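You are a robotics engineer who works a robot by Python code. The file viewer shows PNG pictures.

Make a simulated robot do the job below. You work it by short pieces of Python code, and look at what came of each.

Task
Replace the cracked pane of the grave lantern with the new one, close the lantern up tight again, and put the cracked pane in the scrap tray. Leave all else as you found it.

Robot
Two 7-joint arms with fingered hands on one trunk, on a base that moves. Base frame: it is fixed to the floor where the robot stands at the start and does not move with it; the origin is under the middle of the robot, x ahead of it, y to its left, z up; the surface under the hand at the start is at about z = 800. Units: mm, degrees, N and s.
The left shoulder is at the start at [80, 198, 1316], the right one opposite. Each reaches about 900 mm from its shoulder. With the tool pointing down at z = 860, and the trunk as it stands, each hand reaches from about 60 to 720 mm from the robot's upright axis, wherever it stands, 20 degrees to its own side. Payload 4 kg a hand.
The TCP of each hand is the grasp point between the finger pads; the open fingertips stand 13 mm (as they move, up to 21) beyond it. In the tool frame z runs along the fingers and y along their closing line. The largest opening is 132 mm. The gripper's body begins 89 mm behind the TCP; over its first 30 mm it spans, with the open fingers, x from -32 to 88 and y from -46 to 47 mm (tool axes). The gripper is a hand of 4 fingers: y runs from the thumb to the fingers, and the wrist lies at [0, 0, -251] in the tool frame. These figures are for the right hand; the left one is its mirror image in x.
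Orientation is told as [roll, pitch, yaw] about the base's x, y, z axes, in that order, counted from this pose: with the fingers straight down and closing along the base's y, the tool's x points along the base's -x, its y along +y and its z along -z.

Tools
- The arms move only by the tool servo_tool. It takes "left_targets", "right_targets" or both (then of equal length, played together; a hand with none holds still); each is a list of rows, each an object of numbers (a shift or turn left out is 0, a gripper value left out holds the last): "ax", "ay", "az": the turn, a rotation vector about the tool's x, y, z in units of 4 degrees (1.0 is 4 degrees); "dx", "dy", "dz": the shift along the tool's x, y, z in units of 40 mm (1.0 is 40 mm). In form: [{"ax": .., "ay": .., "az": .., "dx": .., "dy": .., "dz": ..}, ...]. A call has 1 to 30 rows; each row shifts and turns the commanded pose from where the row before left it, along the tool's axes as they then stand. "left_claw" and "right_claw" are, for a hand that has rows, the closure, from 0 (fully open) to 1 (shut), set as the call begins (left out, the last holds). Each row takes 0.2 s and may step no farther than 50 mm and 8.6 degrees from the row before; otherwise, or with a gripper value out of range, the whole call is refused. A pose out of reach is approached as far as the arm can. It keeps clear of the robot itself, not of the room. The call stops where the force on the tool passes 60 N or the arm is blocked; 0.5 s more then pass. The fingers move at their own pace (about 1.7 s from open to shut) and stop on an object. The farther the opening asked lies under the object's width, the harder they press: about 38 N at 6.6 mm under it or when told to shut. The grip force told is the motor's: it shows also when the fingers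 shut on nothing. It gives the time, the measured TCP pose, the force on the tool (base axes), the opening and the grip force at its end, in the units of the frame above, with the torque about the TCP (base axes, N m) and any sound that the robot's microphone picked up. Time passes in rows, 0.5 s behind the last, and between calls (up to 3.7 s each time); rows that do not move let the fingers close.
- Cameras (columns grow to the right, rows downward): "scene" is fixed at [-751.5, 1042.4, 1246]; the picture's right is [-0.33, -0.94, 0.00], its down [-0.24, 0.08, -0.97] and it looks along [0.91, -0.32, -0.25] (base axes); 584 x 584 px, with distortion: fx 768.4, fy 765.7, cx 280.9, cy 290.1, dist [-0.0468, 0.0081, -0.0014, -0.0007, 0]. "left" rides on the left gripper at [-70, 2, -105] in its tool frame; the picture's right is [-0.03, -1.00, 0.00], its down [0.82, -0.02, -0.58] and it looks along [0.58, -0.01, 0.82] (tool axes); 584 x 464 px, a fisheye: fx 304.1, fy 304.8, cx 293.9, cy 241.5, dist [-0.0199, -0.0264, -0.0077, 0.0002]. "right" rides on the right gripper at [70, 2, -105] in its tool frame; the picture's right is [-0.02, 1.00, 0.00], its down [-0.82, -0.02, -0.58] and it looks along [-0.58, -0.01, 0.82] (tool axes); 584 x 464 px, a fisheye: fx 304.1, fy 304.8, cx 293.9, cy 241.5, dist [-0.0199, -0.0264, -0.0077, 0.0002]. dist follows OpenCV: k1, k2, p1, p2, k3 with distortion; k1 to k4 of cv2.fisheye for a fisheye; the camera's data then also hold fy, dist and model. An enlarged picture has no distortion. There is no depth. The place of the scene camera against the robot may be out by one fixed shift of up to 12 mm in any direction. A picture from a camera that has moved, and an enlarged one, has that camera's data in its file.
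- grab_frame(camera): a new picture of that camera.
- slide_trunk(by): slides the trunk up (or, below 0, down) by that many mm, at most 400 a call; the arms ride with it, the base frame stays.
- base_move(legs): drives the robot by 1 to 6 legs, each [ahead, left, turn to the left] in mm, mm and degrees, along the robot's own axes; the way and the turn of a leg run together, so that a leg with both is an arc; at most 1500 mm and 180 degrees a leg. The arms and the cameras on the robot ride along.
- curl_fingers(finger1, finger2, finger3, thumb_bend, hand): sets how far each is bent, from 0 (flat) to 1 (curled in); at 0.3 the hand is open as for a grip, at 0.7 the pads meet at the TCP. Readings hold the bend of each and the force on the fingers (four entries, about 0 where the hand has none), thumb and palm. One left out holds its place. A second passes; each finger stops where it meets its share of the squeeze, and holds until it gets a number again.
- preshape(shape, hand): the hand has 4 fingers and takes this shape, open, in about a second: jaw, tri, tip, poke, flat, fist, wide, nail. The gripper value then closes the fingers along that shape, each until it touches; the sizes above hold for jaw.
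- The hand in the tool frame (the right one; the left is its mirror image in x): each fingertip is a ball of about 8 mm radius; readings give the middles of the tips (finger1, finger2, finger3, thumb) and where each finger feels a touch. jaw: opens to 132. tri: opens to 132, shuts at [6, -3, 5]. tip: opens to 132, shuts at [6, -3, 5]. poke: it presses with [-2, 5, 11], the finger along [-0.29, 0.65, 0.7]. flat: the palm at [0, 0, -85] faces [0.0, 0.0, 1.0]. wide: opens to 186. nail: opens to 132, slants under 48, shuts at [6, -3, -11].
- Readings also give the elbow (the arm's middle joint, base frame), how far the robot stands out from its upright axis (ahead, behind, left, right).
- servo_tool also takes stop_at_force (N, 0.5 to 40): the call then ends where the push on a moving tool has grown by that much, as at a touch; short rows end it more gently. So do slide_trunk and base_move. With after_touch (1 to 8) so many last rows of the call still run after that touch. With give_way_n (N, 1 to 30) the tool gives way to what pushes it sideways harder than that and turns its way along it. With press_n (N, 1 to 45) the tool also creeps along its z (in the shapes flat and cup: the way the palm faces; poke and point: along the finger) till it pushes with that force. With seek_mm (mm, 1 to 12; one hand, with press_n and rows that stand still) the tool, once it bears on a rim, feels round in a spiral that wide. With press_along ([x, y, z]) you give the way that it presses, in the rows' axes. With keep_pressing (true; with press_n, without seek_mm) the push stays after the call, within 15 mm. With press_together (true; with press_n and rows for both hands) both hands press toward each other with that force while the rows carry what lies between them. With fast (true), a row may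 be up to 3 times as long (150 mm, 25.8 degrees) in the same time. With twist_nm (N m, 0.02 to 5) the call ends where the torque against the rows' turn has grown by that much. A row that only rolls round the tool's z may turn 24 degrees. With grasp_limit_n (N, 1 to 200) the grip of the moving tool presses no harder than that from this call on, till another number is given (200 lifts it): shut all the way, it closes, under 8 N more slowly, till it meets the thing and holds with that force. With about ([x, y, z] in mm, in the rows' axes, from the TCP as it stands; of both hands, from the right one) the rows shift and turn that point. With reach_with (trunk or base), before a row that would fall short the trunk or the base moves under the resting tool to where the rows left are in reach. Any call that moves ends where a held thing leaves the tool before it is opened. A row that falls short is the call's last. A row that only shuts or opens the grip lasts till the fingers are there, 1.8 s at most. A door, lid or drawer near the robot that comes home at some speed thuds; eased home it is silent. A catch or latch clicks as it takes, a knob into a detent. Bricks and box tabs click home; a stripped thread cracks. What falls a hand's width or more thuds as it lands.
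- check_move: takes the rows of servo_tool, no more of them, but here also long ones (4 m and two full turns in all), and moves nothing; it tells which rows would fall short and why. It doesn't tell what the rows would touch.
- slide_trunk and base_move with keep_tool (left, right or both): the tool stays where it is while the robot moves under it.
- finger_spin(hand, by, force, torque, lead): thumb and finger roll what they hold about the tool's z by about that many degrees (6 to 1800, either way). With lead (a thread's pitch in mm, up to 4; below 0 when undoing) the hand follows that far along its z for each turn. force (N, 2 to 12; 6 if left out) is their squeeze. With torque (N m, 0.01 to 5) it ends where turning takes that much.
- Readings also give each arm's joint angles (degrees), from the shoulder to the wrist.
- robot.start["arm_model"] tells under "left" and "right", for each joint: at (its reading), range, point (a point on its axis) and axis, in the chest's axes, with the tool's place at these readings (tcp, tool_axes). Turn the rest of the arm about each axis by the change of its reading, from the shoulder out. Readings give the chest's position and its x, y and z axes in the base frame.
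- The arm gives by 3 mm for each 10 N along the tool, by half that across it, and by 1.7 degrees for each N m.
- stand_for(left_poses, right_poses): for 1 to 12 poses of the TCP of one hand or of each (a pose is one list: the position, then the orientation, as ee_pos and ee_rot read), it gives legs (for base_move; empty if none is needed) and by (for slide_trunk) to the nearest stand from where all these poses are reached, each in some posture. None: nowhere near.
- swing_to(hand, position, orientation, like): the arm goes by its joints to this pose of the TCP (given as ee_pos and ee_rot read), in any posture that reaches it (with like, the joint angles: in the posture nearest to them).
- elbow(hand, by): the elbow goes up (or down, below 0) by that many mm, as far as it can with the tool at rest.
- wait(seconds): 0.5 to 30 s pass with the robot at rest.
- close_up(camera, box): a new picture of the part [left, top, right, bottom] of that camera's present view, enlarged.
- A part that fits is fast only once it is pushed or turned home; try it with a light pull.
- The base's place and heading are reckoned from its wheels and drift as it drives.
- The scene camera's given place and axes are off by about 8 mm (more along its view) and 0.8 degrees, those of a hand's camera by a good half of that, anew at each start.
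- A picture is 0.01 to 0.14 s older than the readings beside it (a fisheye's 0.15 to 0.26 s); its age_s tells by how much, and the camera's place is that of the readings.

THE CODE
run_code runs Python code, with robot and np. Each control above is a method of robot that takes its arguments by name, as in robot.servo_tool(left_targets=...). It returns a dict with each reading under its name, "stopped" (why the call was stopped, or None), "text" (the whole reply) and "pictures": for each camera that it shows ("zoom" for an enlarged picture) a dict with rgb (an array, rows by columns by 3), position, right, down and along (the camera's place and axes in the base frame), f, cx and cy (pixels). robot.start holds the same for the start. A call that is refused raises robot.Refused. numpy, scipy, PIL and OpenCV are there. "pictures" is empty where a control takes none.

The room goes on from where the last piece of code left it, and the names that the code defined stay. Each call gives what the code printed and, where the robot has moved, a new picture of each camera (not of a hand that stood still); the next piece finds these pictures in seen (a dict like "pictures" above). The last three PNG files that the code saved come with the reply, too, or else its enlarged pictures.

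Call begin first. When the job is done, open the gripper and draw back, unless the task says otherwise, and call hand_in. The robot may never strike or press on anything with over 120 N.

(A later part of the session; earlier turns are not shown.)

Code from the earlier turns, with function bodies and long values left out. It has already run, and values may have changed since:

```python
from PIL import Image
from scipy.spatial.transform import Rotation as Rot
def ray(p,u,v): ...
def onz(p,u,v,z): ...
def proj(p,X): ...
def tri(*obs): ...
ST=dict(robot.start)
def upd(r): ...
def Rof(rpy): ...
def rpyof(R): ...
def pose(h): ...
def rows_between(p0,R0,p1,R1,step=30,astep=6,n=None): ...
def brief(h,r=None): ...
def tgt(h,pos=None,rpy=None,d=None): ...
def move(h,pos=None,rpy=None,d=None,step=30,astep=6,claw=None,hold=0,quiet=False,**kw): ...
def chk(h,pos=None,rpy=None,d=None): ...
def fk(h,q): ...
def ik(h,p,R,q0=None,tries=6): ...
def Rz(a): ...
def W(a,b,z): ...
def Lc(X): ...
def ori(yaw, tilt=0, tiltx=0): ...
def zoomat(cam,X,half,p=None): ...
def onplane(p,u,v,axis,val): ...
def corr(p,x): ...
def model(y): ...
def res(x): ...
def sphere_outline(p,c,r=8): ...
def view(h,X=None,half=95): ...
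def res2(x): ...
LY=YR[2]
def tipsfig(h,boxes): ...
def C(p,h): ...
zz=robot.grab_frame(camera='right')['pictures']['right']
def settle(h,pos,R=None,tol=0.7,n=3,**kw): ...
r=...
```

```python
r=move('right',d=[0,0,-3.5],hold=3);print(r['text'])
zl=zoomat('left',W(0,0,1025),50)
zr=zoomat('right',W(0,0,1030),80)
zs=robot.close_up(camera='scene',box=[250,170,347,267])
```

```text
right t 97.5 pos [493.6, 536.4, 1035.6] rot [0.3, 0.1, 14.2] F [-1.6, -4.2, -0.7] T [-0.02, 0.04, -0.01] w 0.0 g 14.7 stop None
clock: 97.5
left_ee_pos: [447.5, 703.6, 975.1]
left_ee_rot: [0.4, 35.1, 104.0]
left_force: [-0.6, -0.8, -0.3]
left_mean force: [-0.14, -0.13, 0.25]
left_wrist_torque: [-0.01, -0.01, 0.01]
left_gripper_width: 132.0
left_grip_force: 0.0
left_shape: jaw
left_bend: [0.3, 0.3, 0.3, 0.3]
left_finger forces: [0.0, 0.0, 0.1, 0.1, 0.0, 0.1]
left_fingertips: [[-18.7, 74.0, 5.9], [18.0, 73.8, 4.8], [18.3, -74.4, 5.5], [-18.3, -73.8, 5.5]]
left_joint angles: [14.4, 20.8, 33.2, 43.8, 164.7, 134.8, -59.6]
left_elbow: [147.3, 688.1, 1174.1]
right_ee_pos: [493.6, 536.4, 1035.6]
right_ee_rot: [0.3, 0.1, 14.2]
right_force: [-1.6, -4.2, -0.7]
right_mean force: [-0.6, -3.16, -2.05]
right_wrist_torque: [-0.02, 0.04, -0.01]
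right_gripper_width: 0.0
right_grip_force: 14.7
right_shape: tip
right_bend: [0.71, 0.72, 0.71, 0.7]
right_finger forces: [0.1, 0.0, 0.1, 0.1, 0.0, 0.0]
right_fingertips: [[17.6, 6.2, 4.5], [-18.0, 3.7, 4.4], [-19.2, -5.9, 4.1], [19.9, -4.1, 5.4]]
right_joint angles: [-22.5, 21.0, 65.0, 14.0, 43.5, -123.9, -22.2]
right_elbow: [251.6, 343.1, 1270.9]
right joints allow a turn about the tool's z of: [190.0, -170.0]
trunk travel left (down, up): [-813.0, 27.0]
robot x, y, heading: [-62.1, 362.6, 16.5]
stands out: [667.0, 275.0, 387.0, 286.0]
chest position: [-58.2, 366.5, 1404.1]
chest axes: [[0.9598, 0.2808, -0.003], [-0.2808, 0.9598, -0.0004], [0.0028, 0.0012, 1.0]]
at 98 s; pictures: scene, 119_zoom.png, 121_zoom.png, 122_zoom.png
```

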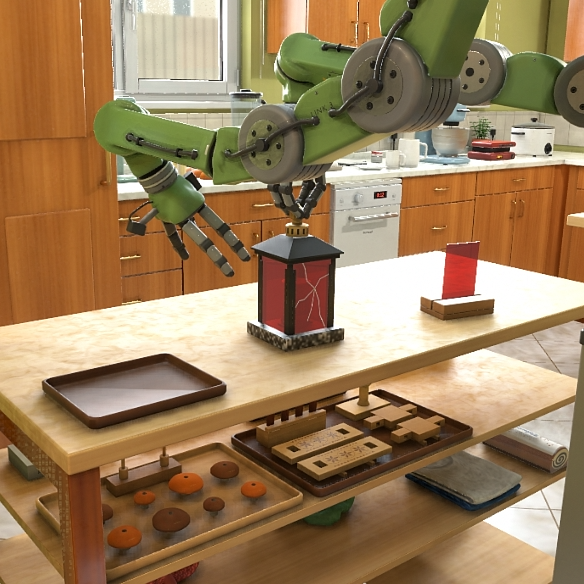

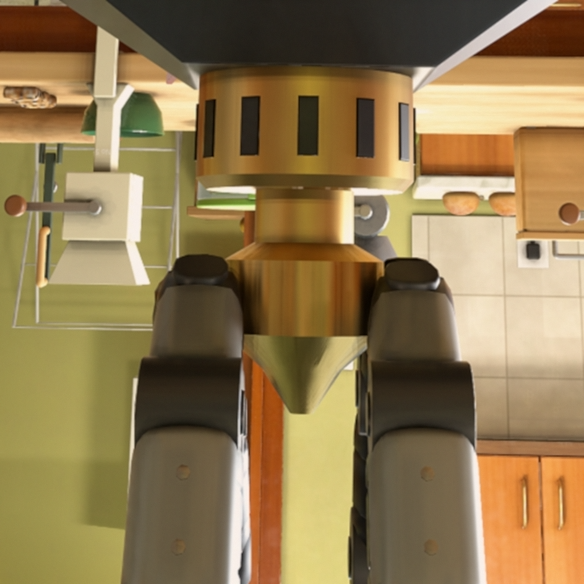

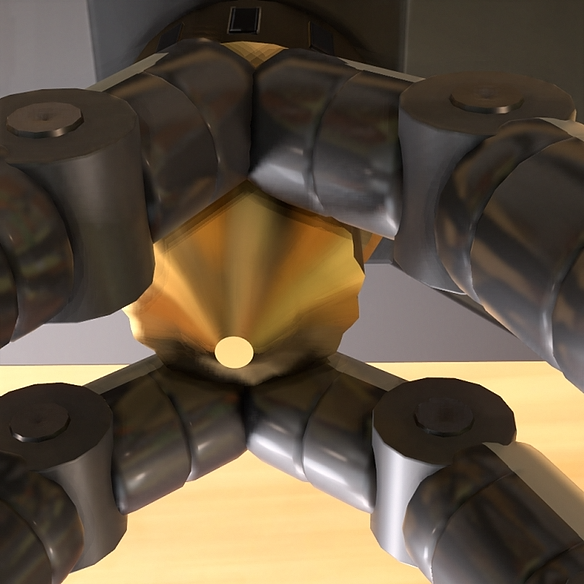

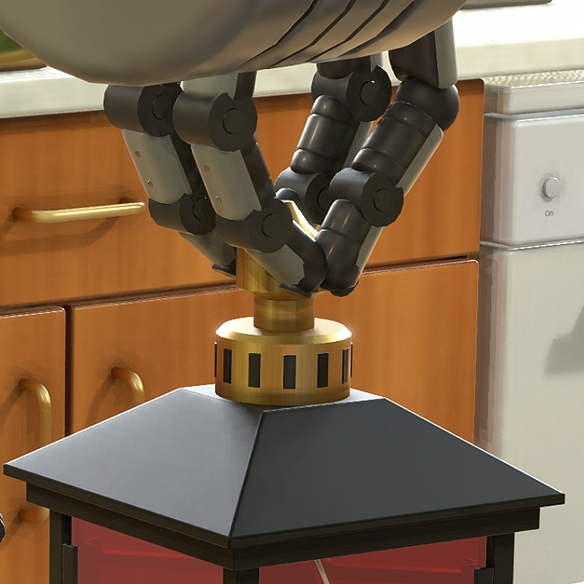

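```python
r=move('right',d=[-1.0,-1.5,-1.5],hold=3);print(ST['right_mean force'])
za=zoomat('left',W(0,0,1025),50);zs0=robot.close_up(camera='scene',box=[225,190,375,360])['pictures']['zoom']
for i in range(3):
    r=upd(robot.servo_tool(right_targets=[dict(az=-0.6)]*4+[{}],twist_nm=0.4));brief('right',r);print(ST['right_finger forces'])
    if r['stopped']:break
zb=zoomat('left',W(0,0,1025),50);zs1=robot.close_up(camera='scene',box=[225,190,375,360])['pictures']['zoom']
Image.fromarray(np.hstack([za['rgb'],zb['rgb']])).save('a.png');Image.fromarray(np.hstack([zs0['rgb'],zs1['rgb']])).save('b.png')
```

```text
right t 98.4 pos [493.5, 536.2, 1035.4] rot [0.4, 0.1, 14.2] F [3.3, -0.5, -0.2] T [-0.01, -0.01, -0.01] w 0.0 g 15.0 stop None
[2.17, -1.21, 0.12]
right t 99.5 pos [493.3, 536.2, 1035.4] rot [0.2, -0.2, 23.4] F [4.0, 0.2, 0.5] T [0.01, -0.01, -0.03] w 0.0 g 15.1 stop None
[0.0, 0.0, 0.0, 0.1, 0.0, 0.0]
right t 100.6 pos [491.1, 536.2, 1035.6] rot [0.6, -0.4, 33.3] F [2.8, -0.3, -0.3] T [-0.01, -0.01, -0.03] w 0.0 g 15.0 stop None
[0.0, 0.1, 0.1, 0.0, 0.0, 0.1]
right t 101.7 pos [491.0, 536.1, 1035.6] rot [0.4, -0.3, 42.6] F [2.3, 1.7, -0.3] T [-0.02, 0.02, -0.03] w 0.0 g 14.8 stop None
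[0.0, 0.0, 0.1, 0.1, 0.0, 0.0]
at 102 s; pictures: scene, right, a.png, b.png
```

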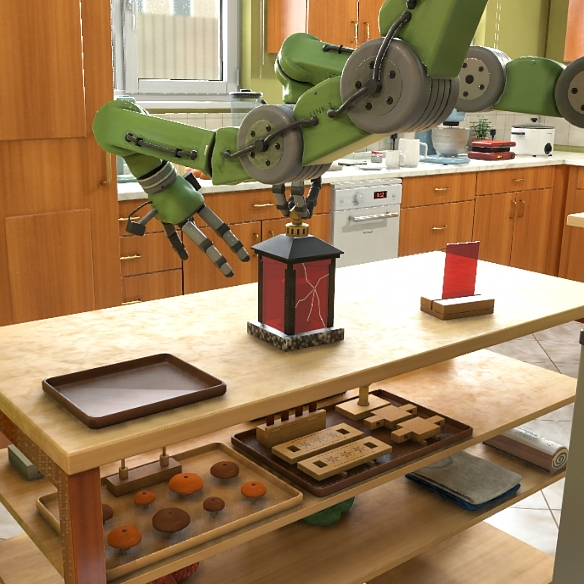

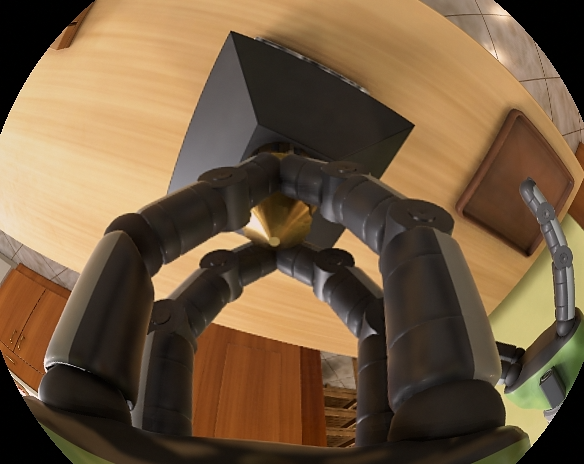

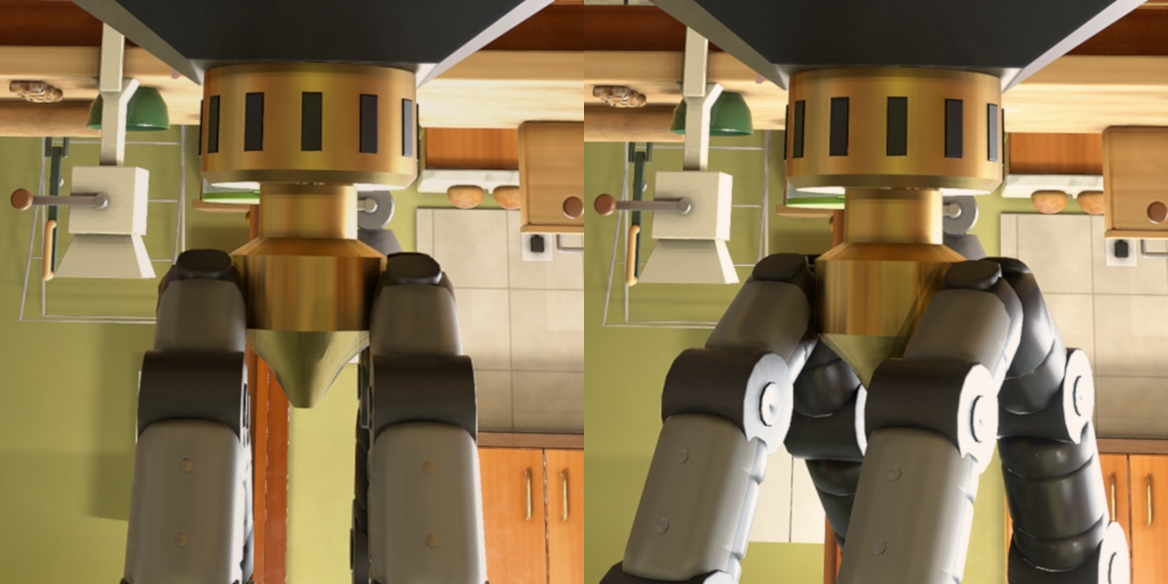

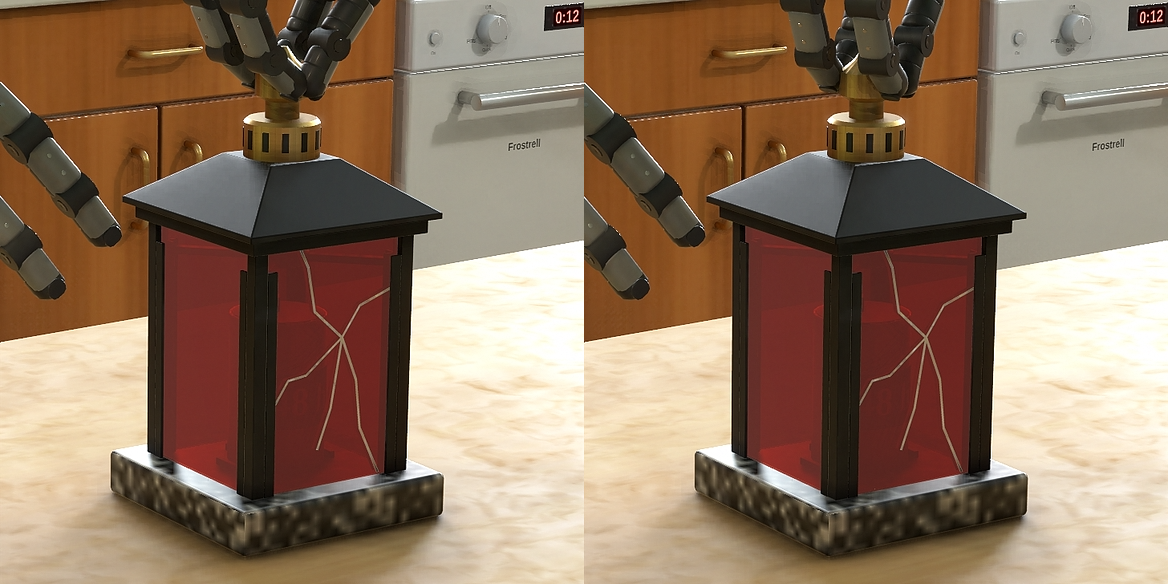

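```python
ims=[]
for i in range(4):
    ims.append(robot.close_up(camera='right',box=[225,170,325,270])['pictures']['zoom']['rgb'][100:450,50:550])
    if i<3:
        r=upd(robot.servo_tool(right_targets=[dict(az=-0.8)]*2+[{}]*2,twist_nm=0.4));brief('right',r)
Image.fromarray(np.vstack([np.hstack(ims[:2]),np.hstack(ims[2:])])).save('a.png')
```

```text
right t 102.6 pos [490.9, 536.1, 1035.6] rot [0.3, -0.4, 49.4] F [2.9, 1.7, 0.2] T [0.01, -0.01, 0.0] w 0.0 g 15.1 stop None
right t 103.5 pos [490.8, 536.1, 1035.6] rot [0.3, -0.5, 55.7] F [2.7, 2.1, 0.3] T [-0.01, 0.02, -0.01] w 0.0 g 15.5 stop None
right t 104.4 pos [490.7, 536.0, 1035.6] rot [0.3, -0.5, 62.3] F [2.2, 2.4, 0.5] T [-0.02, 0.04, -0.02] w 0.0 g 14.8 stop None
at 104 s; pictures: scene, right, a.png
```

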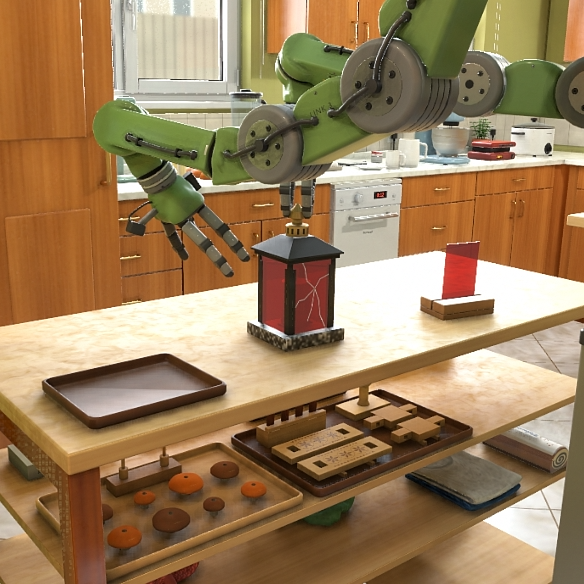

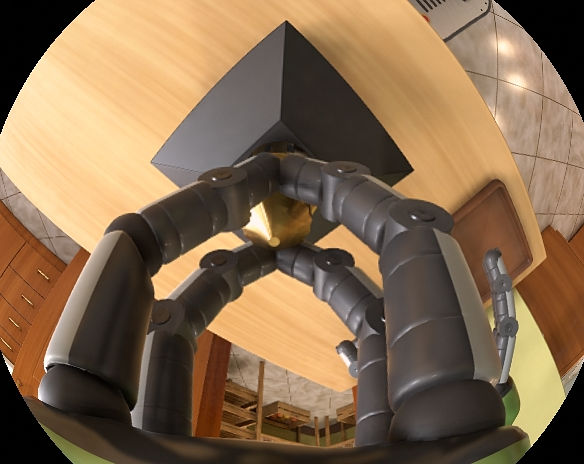

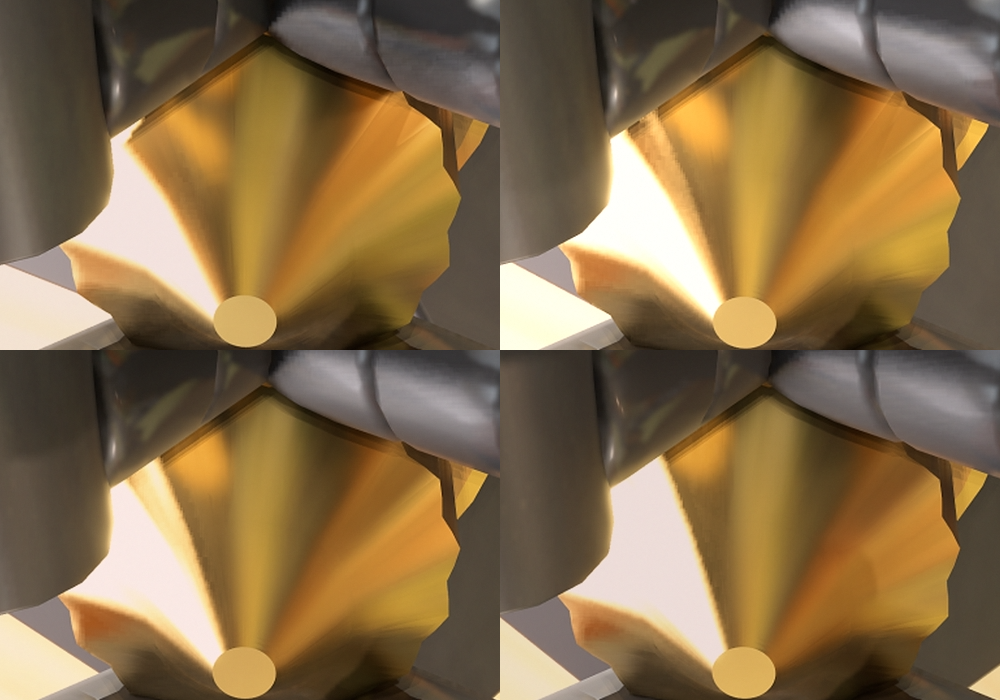

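```python
TURN=48.
def spin(deg,lead=0.0,twist=0.25,per=8.0,h='right',**kw):
    # deg>0: anticlockwise seen from above (undo); lead mm per turn, hand rises when undoing
    global TURN
    n=int(np.ceil(abs(deg)/per));rows=[dict(az=-deg/n/4,dz=-lead*deg/360/n/40)]*n
    tot=0
    for i in range(0,n,20):
        y0=ST[h+'_ee_rot'][2];want=deg/n*len(rows[i:i+20])
        r=upd(robot.servo_tool(**{h+'_targets':rows[i:i+20]+[{}]*2},twist_nm=twist,**kw));brief(h,r)
        d=(ST[h+'_ee_rot'][2]-y0-want/2+180)%360-180+want/2;tot+=d
        if r['stopped']:break
    TURN+=tot;print('TURN',round(TURN),'j7',ST[h+'_joint angles'][6],ST.get(h+" joints allow a turn about the tool's z of"))
    return r
r=spin(95,lead=1.5)
zb=zoomat('left',W(0,0,1015),48)
```

```text
right t 107.3 pos [492.1, 534.2, 1034.7] rot [-0.2, -0.2, 157.4] F [1.3, -2.0, 2.1] T [-0.01, 0.01, -0.04] w 0.0 g 14.4 stop None
TURN 143 j7 -155.9 [340.0, -30.0]
at 107 s; pictures: scene, right, 145_zoom.png
```

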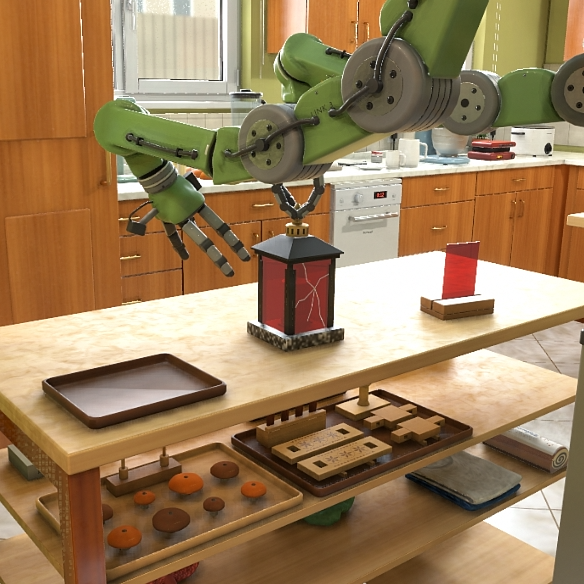

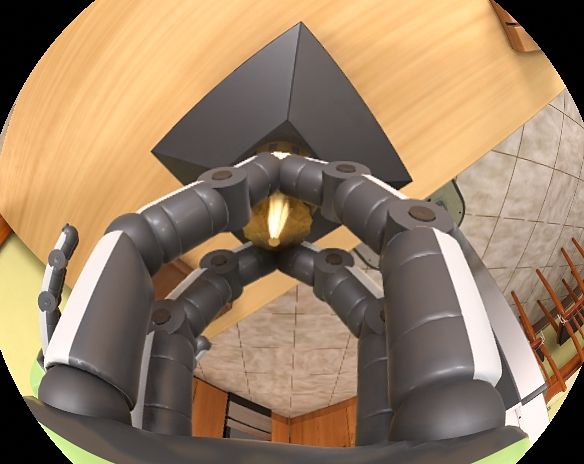

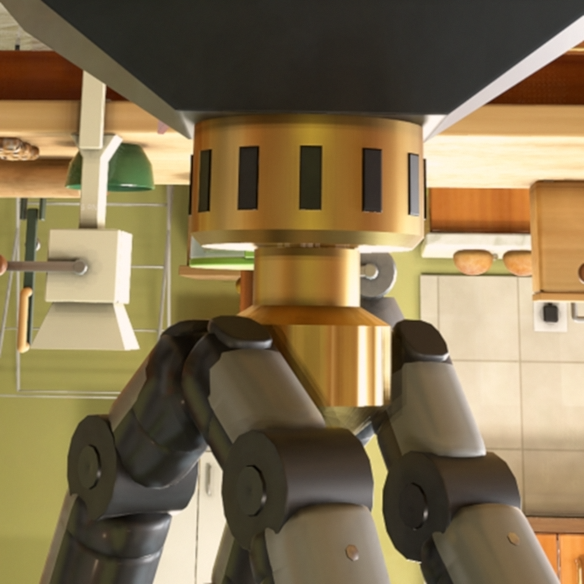

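```python
def rollback(deg,h='right'):
    n=int(np.ceil(abs(deg)/20));r=upd(robot.servo_tool(**{h+'_targets':[dict(az=-deg/n/4)]*n+[{}]}));brief(h,r)
def regrip(deg,z,lim=15):
    move('right',claw=0.62,hold=6,quiet=True)
    rollback(deg)
    yaw=ST['right_ee_rot'][2]
    settle('right',W(0,0,z),Rof([0,0,yaw]),tol=1.0,n=2)
    move('right',claw=1.0,hold=9,grasp_limit_n=lim);print(ST['right_mean force'])
def pulltest(dz=2.5):
    move('right',d=[0,0,dz],hold=3,quiet=True);f=ST['right_mean force'];print('pull',f,ST['right_ee_pos']);return f[2]
regrip(-305,1035.5)
r=spin(305,lead=2.0)
f=pulltest()
zb=zoomat('left',W(0,0,1015),48)
```

```text
right t 114.0 pos [490.9, 533.2, 1034.2] rot [-0.4, 0.2, -147.9] F [0.1, -0.4, 0.7] T [-0.01, -0.01, 0.01] w 50.9 g 0.0 stop None
right settled [  -0.22    1.21 1033.  ] [   0.4    -0.3  -161.63] F [-0.9, 0.5, -0.5] None
right t 118.8 pos [491.0, 535.2, 1034.1] rot [0.5, -0.2, -147.9] F [1.5, 0.8, 0.2] T [-0.01, -0.01, -0.05] w 0.1 g 14.9 stop None
[1.14, 0.52, 0.14]
right t 123.3 pos [492.2, 534.2, 1033.3] rot [-0.5, 0.0, 8.6] F [5.0, -1.7, -0.4] T [-0.03, -0.01, 0.0] w 0.1 g 15.0 stop None
right t 128.0 pos [490.6, 535.0, 1034.9] rot [0.3, 0.0, 157.3] F [2.6, -0.6, 0.1] T [0.02, -0.01, -0.03] w 0.1 g 15.0 stop None
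TURN 448 j7 -150.6 [340.0, -30.0]
pull [4.25, 0.31, -3.32] [490.4, 534.8, 1035.2]
at 129 s; pictures: scene, 156_zoom.png
```

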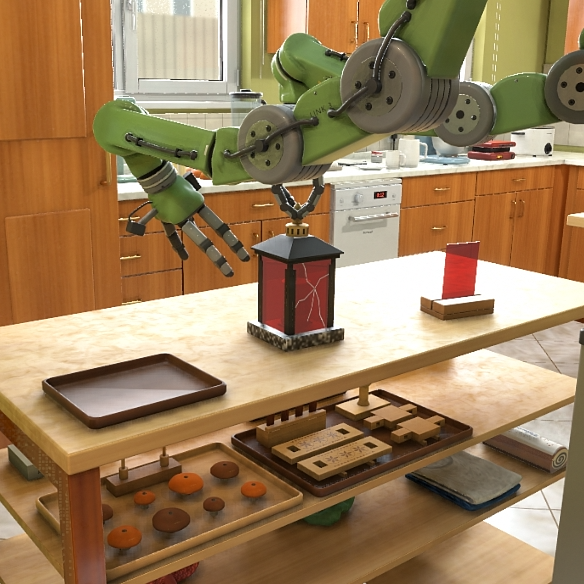

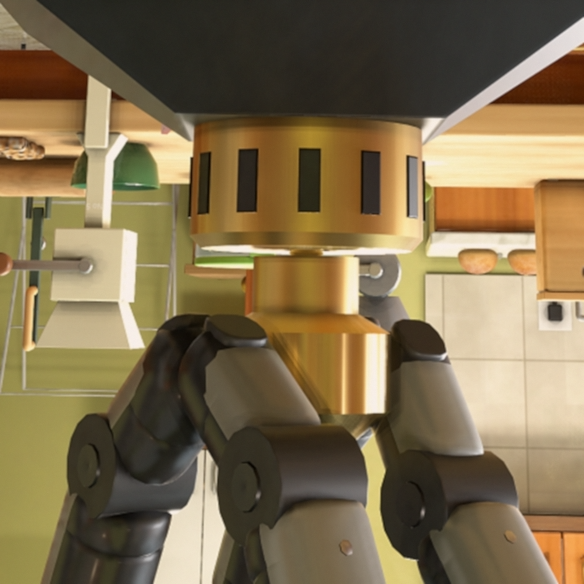

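```python
ims=[]
for k in range(2):
    move('right',d=[0,0,-2],hold=1,quiet=True)
    regrip(-305,1035.3+1.25*TURN/360)
    r=spin(305,lead=1.5)
    f=pulltest(3.5)
    ims.append(zoomat('left',W(0,0,1015),48)['rgb'])
    if f>-2.0 or r['stopped']: break
Image.fromarray(np.hstack(ims)).save('a.png')
```

```text
right t 135.6 pos [489.9, 535.0, 1033.6] rot [0.2, -0.5, -148.1] F [0.2, -0.7, -0.1] T [0.02, 0.0, 0.01] w 50.7 g 0.1 stop None
right settled [   1.02   -0.03 1035.2 ] [   0.      0.2  -161.83] F [0.9, 0.7, -0.4] None
right t 140.5 pos [492.5, 533.5, 1035.3] rot [0.1, 0.0, -148.0] F [-1.3, -2.3, 0.1] T [0.03, 0.02, -0.03] w 0.0 g 15.1 stop None
[-0.07, -0.82, 0.17]
right t 145.0 pos [492.4, 536.0, 1035.9] rot [0.0, 0.0, 8.2] F [-0.7, 0.2, 0.4] T [-0.02, -0.02, -0.02] w 0.0 g 15.2 stop None
right t 149.3 pos [490.9, 534.4, 1036.2] rot [0.2, 0.0, 157.1] F [-2.0, 0.2, 0.3] T [0.0, 0.05, -0.05] w 0.0 g 14.3 stop None
TURN 753 j7 -150.2 [340.0, -30.0]
pull [-2.2, -0.64, -5.33] [491.0, 534.5, 1036.7]
right t 157.2 pos [492.1, 533.5, 1038.9] rot [0.2, -0.3, -148.2] F [0.2, 0.0, -1.1] T [0.01, -0.01, 0.0] w 50.5 g 0.2 stop None
right settled [  -0.87    0.23 1038.7 ] [  -0.1     0.1  -161.83] F [-0.2, 0.0, 0.1] None
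right t 162.6 pos [491.3, 534.8, 1037.7] rot [-0.1, 0.0, -148.0] F [1.2, -0.9, 0.2] T [-0.02, -0.05, 0.03] w 0.0 g 10.4 stop None
[0.61, 0.1, 0.04]
right t 167.1 pos [492.1, 534.5, 1037.8] rot [0.0, -0.2, 8.4] F [4.6, 0.2, 0.1] T [-0.02, 0.0, -0.05] w 0.0 g 15.2 stop None
right t 171.4 pos [490.5, 534.7, 1038.2] rot [0.1, 0.0, 156.9] F [2.0, -1.2, -0.7] T [0.01, -0.04, -0.03] w 0.0 g 15.0 stop None
TURN 1058 j7 -149.3 [340.0, -30.0]
pull [3.14, -1.64, -6.33] [490.5, 534.4, 1039.1]
at 172 s; pictures: scene, right, a.png
```

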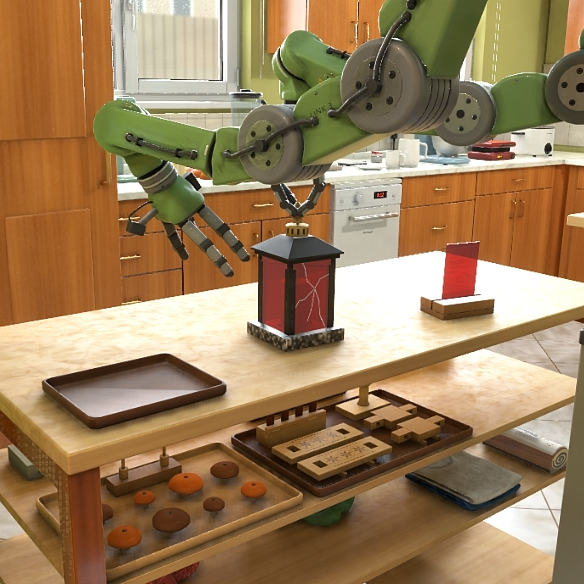

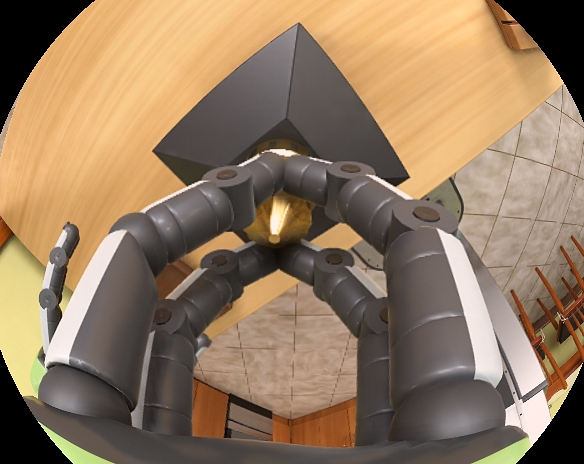

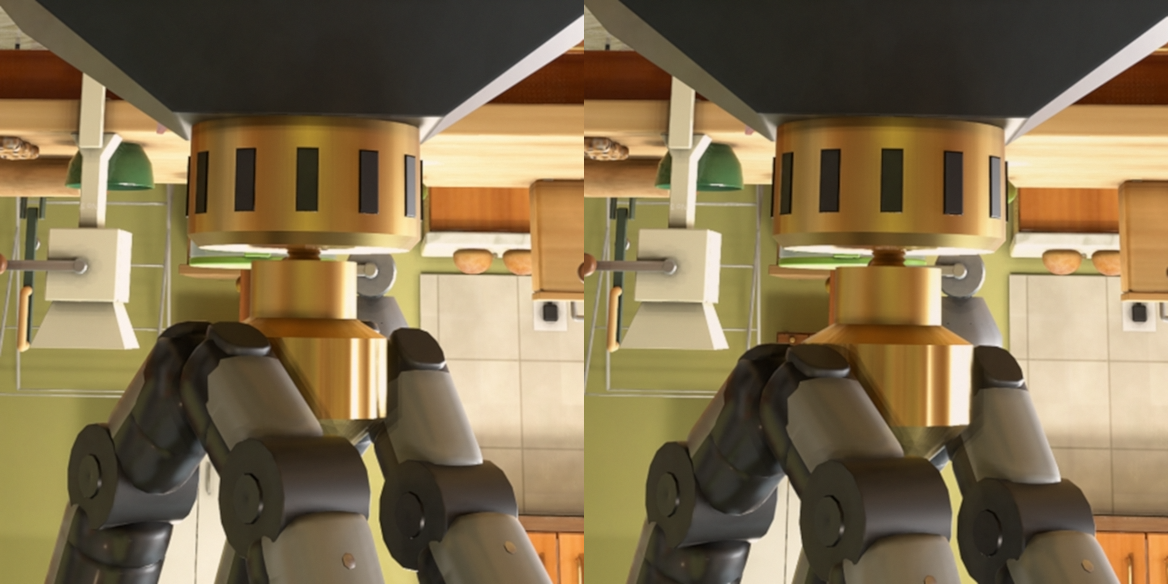

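```python
ims=[]
for k in range(3):
    move('right',d=[0,0,-3],hold=1,quiet=True)
    regrip(-305,1034.3+1.0*TURN/360)
    r=spin(305,lead=1.5)
    f=pulltest(3.5)
    ims.append(zoomat('left',W(0,0,1015),48)['rgb'][:, 100:500])
    if f>-2.0 or r['stopped']: break
Image.fromarray(np.hstack(ims)).save('a.png')
```

```text
right t 179.5 pos [490.4, 533.9, 1039.0] rot [0.0, -0.1, -148.4] F [-1.3, -1.4, -0.2] T [0.0, 0.01, 0.0] w 49.9 g 0.1 stop None
right settled [   0.68    0.68 1037.5 ] [  -0.     -0.1  -161.93] F [0.0, 0.2, -0.1] None
right t 184.7 pos [491.2, 535.1, 1035.9] rot [0.0, -0.1, -148.1] F [1.6, -2.2, 0.5] T [0.01, -0.02, 0.0] w 0.0 g 15.0 stop None
[0.47, -0.93, 0.05]
right t 189.2 pos [491.9, 536.1, 1036.8] rot [0.1, 0.0, 8.5] F [1.3, -2.0, -0.3] T [-0.02, 0.0, -0.04] w 0.0 g 15.0 stop None
right t 193.5 pos [491.3, 533.9, 1037.3] rot [-0.3, 0.1, 157.0] F [0.4, -3.4, 0.3] T [-0.01, 0.02, -0.02] w 0.0 g 15.2 stop None
TURN 1363 j7 -150.4 [340.0, -30.0]
pull [0.05, -2.75, -5.39] [491.2, 533.8, 1037.7]
right t 200.7 pos [491.4, 536.3, 1036.6] rot [0.1, 0.3, -148.4] F [0.5, 0.6, 0.1] T [0.04, -0.01, -0.01] w 50.8 g 0.0 stop None
right settled [  -0.39    0.53 1038.1 ] [  -0.1    -0.2  -161.93] F [-0.3, -0.3, -0.6] None
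right t 206.0 pos [490.2, 535.1, 1036.5] rot [-0.1, -0.2, -148.1] F [1.5, 0.8, -0.2] T [-0.01, -0.01, 0.01] w 0.8 g 10.7 stop None
[0.36, 0.3, 0.05]
right t 210.5 pos [490.7, 533.7, 1038.8] rot [0.1, -0.2, 8.3] F [3.1, 1.7, -0.3] T [0.01, -0.01, 0.0] w 0.4 g 15.3 stop None
right t 214.8 pos [491.2, 534.7, 1038.9] rot [0.0, 0.1, 156.6] F [2.7, 1.7, -1.0] T [-0.02, -0.02, 0.03] w 0.3 g 15.1 stop None
TURN 1668 j7 -149.4 [340.0, -30.0]
pull [-0.12, -0.11, -0.53] [489.7, 535.2, 1041.7]
at 216 s; pictures: scene, a.png
```

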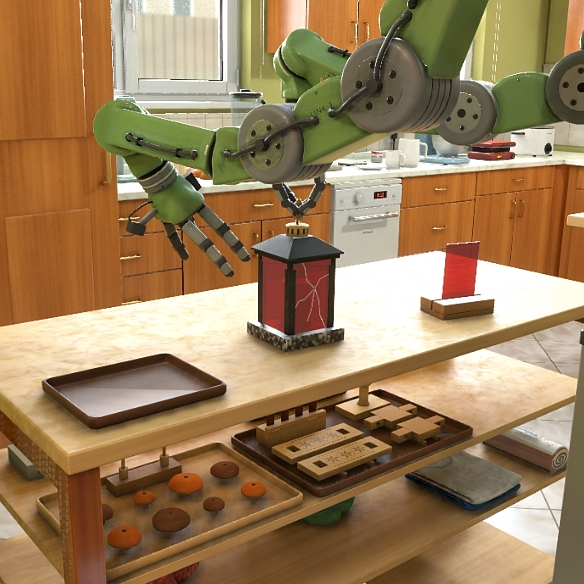

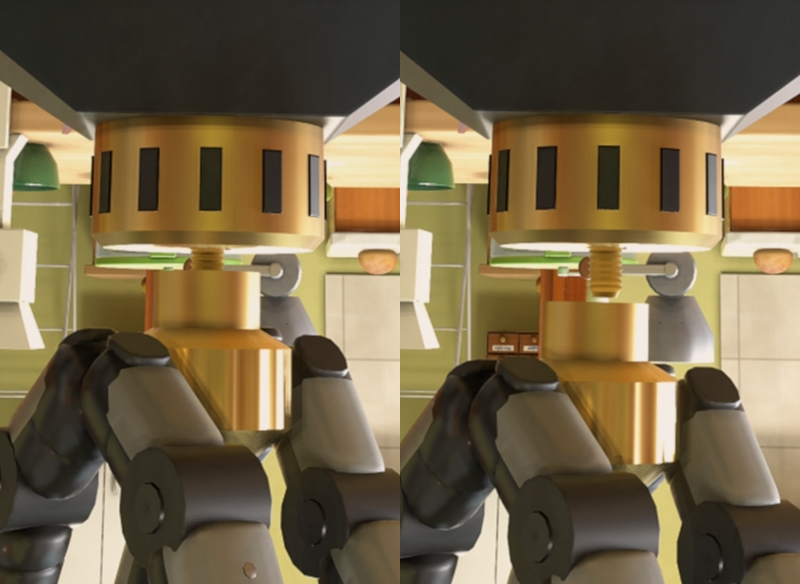

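```python
TURN_OFF=(1363,1668)
move('right',d=[0,0,20],step=8,hold=1)
upd(robot.wait(seconds=0.5))
zk=zoomat('left',W(0,0,1030),55);Pk,Rk=pose('right')
Image.fromarray(zk['rgb']).save('k.png')
move('right',d=[0,0,20],step=10)
move('right',W(-40,-170,1080),ori(70),step=20,astep=7)
move('right',W(-50,-175,1060),ori(0),step=20,astep=7)
chk('right',W(-50,-175,822),ori(0))
```

```text
right t 217.3 pos [491.2, 535.3, 1061.5] rot [-0.1, 0.0, 156.4] F [0.3, 0.3, 0.0] T [-0.04, -0.01, 0.01] w 0.3 g 15.3 stop None
right t 218.7 pos [491.1, 533.6, 1081.1] rot [-0.1, 0.0, 156.4] F [0.5, 0.8, -0.5] T [0.04, 0.03, 0.01] w 0.3 g 15.3 stop None
right t 222.0 pos [492.9, 360.8, 1080.8] rot [-0.1, 0.4, 84.2] F [-0.6, 0.0, -0.8] T [0.0, 0.01, -0.02] w 0.3 g 15.3 stop None
right t 224.6 pos [483.6, 352.8, 1058.3] rot [0.2, -0.2, 13.3] F [-0.2, -0.3, -0.5] T [0.0, 0.01, 0.0] w 0.3 g 15.0 stop None
right [484.4 352.9 822. ] [[-0.97 -0.24  0.  ]
 [-0.24  0.97  0.  ]
 [ 0.    0.   -1.  ]] every row is in reach
right fingertips at the last pose, as now bent (base frame): [[466.0, 356.0, 820.0], [501.0, 364.0, 819.0], [504.0, 353.0, 818.0], [468.0, 345.0, 820.0]]
at 225 s; pictures: scene, right, k.png
```

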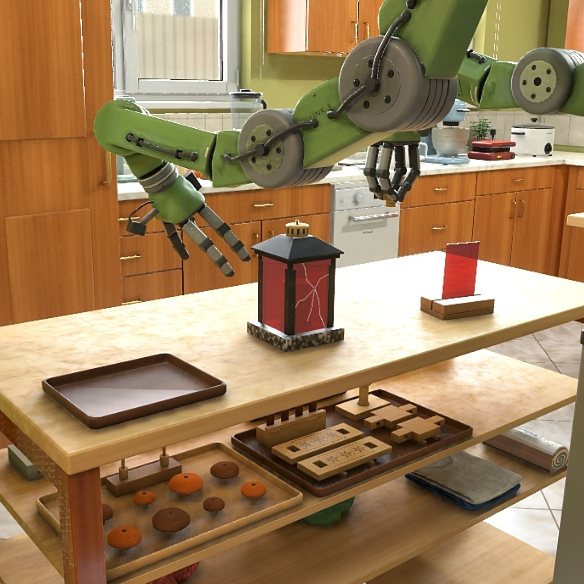

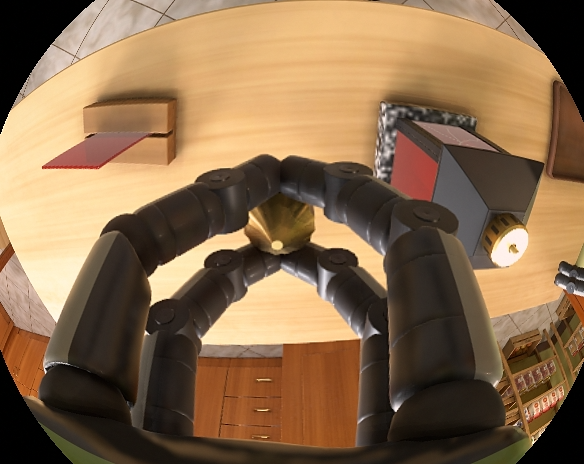

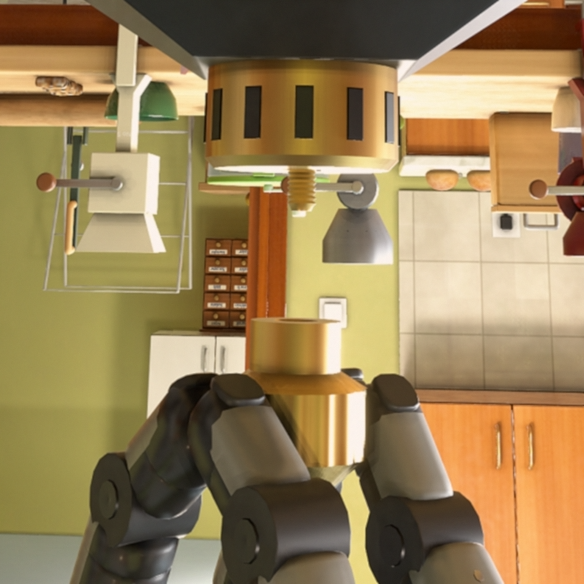

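```python
q=C(zk,'left')
print('knob bottom',onplane(q,296,320,1,0),'stud tip',onplane(q,299,216,1,0),'collar top',onplane(q,301,168,1,0),'TCP',Lc(Pk))
move('right',W(0,-185,950),ori(0),step=25)
move('right',W(0,-185,842),ori(0),step=20,hold=1)
r=move('right',d=[0,0,-26],step=2,stop_at_force=2);print(r['text'][:300]);print(Lc(ST['right_ee_pos']))
```

```text
knob bottom [  -0.1     0.   1039.73] stud tip [   0.05    0.   1020.13] collar top [   0.25    0.   1010.75] TCP [   0.1     0.41 1061.4 ]
right t 226.1 pos [537.1, 355.8, 951.0] rot [0.0, 0.1, 14.1] F [1.0, 0.0, -1.2] T [0.02, -0.02, 0.0] w 0.3 g 14.7 stop None
right t 227.9 pos [532.8, 353.9, 842.6] rot [0.0, 0.0, 14.1] F [-0.5, -0.3, -0.5] T [-0.03, 0.03, 0.03] w 0.3 g 14.7 stop None
right t 230.7 pos [534.4, 355.8, 823.0] rot [0.0, 0.0, 14.1] F [-0.9, -0.3, 0.7] T [0.02, 0.0, 0.02] w 0.3 g 15.4 stop stopped in row 11 (right hand): the force on the tool changed by as much as was asked; the commanded pose now lies on the row's line, as far along as the tool got
clock: 230.7
left_ee_pos: [447.6, 703.1, 974.6]
left_ee_rot: [0.4, 35.1, 104.1]
left_force: [-0.5, -0.6, -0.1]
left_wrist_torque: [0.02, 0.0, 0.01]
left_gripper_width: 132.0
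left_grip_force: 0.1
left_shape: jaw
left_bend: [0.3, 0.3, 0.3, 0.3]
left_finger forces: [0.0, 0.1, 0.0, 0.0, 0.0, 0.0]
left_f
[  -0.76 -184.14  823.  ]
at 231 s; pictures: scene, right
```

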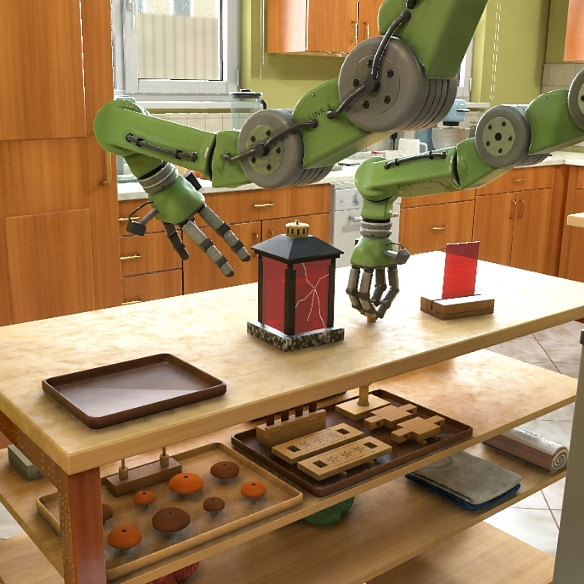

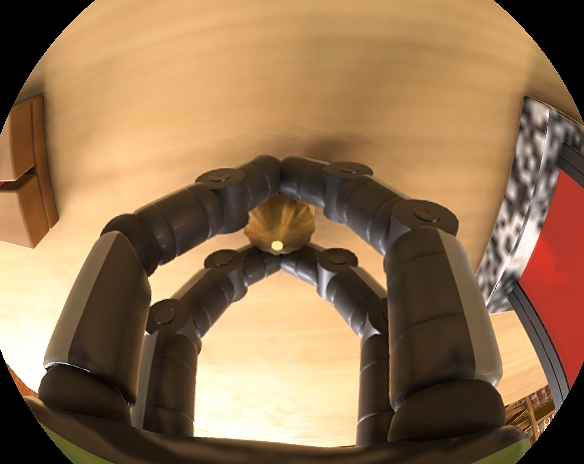

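```python
r=upd(robot.wait(seconds=0.6));print(ST['right_mean force'],ST['right_ee_pos'])
if ST['right_mean force'][2]<0.2:
    move('right',d=[0,0,-1],hold=3);print(ST['right_mean force'])
KNOB_P,KNOB_R=pose('right')
move('right',claw=0.9,hold=4)
move('right',claw=0.6,hold=5)
zz=zoomat('right',KNOB_P,70)
move('right',d=[0,0,60],step=12)
move('right',W(0,-185,1080),ori(0),step=30)
```

```text
[-0.04, -0.08, -0.15] [534.0, 355.9, 823.1]
right t 232.2 pos [533.8, 355.4, 824.4] rot [0.0, -0.1, 14.1] F [0.0, 0.6, 1.6] T [0.0, -0.01, -0.01] w 0.3 g 15.6 stop None
[0.12, -0.18, 1.75]
right t 234.0 pos [533.9, 354.3, 822.7] rot [0.0, 0.0, 14.1] F [0.3, -0.6, -0.9] T [-0.03, 0.02, -0.02] w 12.3 g 0.2 stop None
right t 236.0 pos [533.9, 354.3, 822.7] rot [0.0, 0.0, 14.1] F [-0.1, -0.2, 0.4] T [0.01, 0.02, -0.01] w 51.6 g 0.0 stop None
right t 237.6 pos [533.7, 355.7, 882.4] rot [0.0, -0.1, 14.1] F [1.0, -0.7, -0.3] T [-0.06, -0.04, -0.01] w 51.6 g 0.1 stop None
right t 239.5 pos [535.8, 355.3, 1080.2] rot [0.3, -0.1, 13.5] F [-0.3, -0.2, 0.3] T [0.01, 0.0, 0.02] w 51.6 g 0.0 stop None
at 239 s; pictures: scene, right, 221_zoom.png
```

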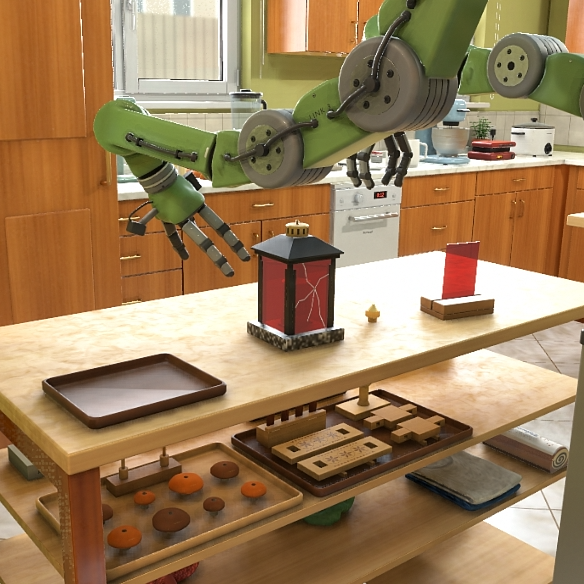

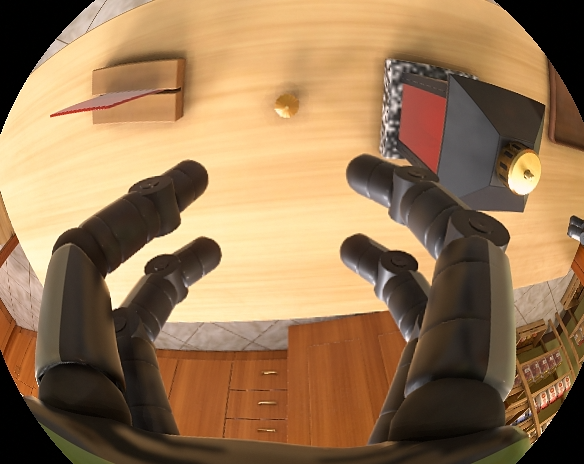

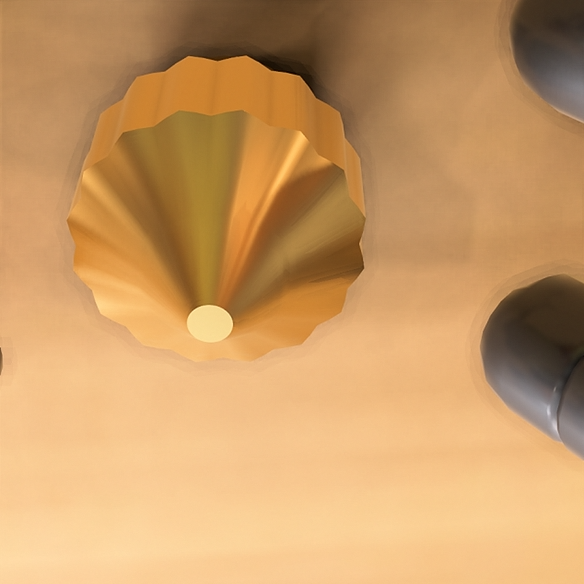

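```python
move('right',W(0,0,1080),ori(0),step=25,claw=0.5)
settle('right',W(0,0,1040),ori(0),tol=1.0)
move('right',W(0,0,1007),ori(0),step=8,stop_at_force=4,hold=1)
print(Lc(ST['right_ee_pos']))
za=zoomat('left',W(0,0,1005),55)
r=move('right',claw=1.0,hold=9,grasp_limit_n=20);print(ST['right_fingertips'],ST['right_finger forces'],ST['right_mean force'])
zb=zoomat('left',W(0,0,1005),55)
Image.fromarray(np.hstack([za['rgb'],zb['rgb']])).save('a.png')
```

```text
right t 242.3 pos [490.9, 534.1, 1080.2] rot [-0.1, 0.2, 14.0] F [-0.1, 0.1, 0.4] T [0.0, -0.01, 0.01] w 65.5 g 0.0 stop None
right settled [   0.77    0.24 1039.  ] [0.4  0.3  0.17] F [0.9, -0.2, -0.2] None
right t 246.2 pos [490.1, 535.6, 1008.2] rot [0.0, -0.2, 14.0] F [0.6, -0.3, -0.1] T [0.01, 0.01, 0.0] w 65.5 g 0.0 stop None
[  -0.78    1.04 1008.2 ]
right t 249.8 pos [489.7, 535.6, 1008.0] rot [0.0, -0.3, 13.9] F [-2.1, 0.0, 0.4] T [-0.01, -0.01, 0.01] w 15.3 g 14.1 stop None
[[17.6, 10.0, 2.6], [-18.0, 18.7, 5.1], [-17.9, -20.4, 5.9], [18.7, -8.4, 1.8]] [13.1, 15.5, 17.3, 0.0, 10.8, 0.0] [-0.86, -0.19, 0.01]
at 250 s; pictures: scene, right, a.png
```

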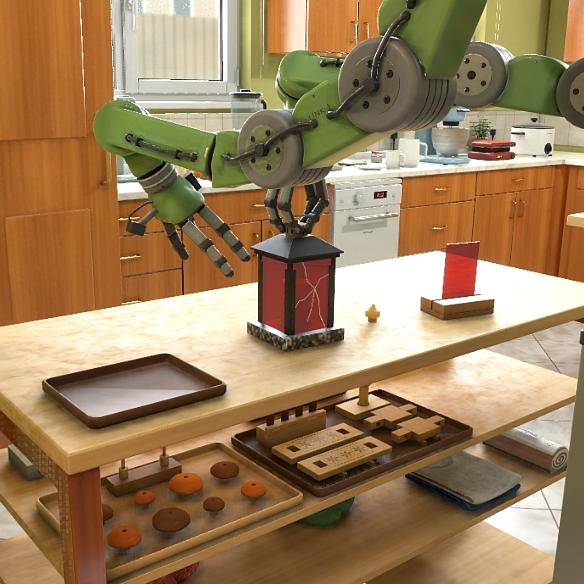

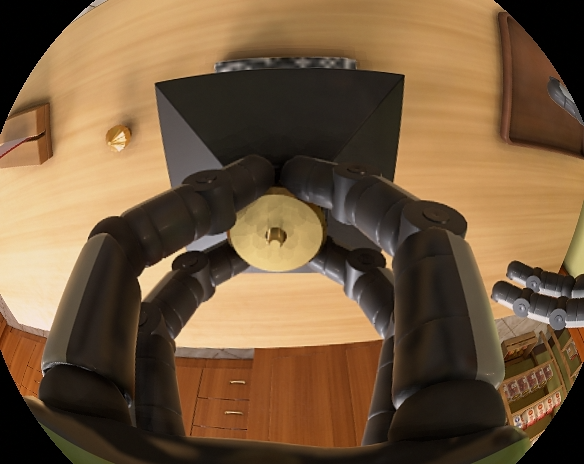

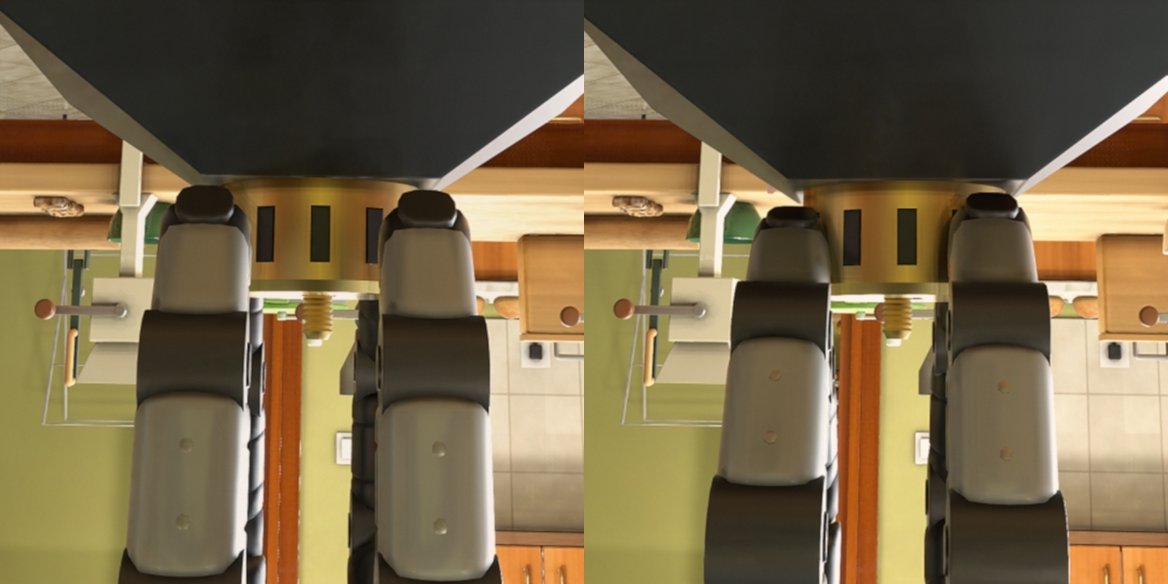

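```python
ROOF_P0,ROOF_R0=pose('right')
for dz in (3,5,8):
    r=move('right',d=[0,0,dz],step=2,hold=3,stop_at_force=8);print(ST.get('right_mean force'),ST['right_fingertips'],ST['right_finger forces'])
    if r['stopped']:break
zb=zoomat('left',W(0,0,980),110)
```

```text
right t 251.0 pos [489.6, 534.4, 1010.2] rot [0.0, -0.2, 14.0] F [-3.2, 0.1, -2.3] T [-0.01, 0.0, 0.0] w 15.2 g 20.4 stop None
[-2.23, 0.56, -2.33] [[18.2, 8.9, 3.2], [-18.0, 18.7, 5.1], [-18.5, -18.9, 4.9], [19.9, -5.8, 0.7]] [18.4, 21.2, 23.0, 0.1, 13.7, 0.0]
right t 252.4 pos [489.9, 535.4, 1014.6] rot [0.0, -0.2, 13.9] F [-3.2, 0.2, -1.7] T [-0.02, 0.0, -0.02] w 15.2 g 19.8 stop None
[-4.05, 0.77, -2.75] [[18.2, 8.9, 3.2], [-18.0, 18.7, 5.1], [-18.5, -18.9, 4.9], [19.9, -5.8, 0.7]] [19.5, 21.4, 22.7, 0.1, 13.8, 0.1]
right t 254.0 pos [489.4, 534.4, 1022.8] rot [0.0, -0.1, 14.0] F [-3.5, 0.9, -2.9] T [0.01, 0.0, -0.05] w 15.1 g 20.2 stop None
[-3.17, 0.65, -2.81] [[18.2, 8.9, 3.2], [-18.0, 18.7, 5.1], [-18.5, -18.9, 4.9], [19.9, -5.8, 0.7]] [19.4, 21.4, 23.0, 0.1, 13.9, 0.0]
at 254 s; pictures: scene, right, 240_zoom.png
```

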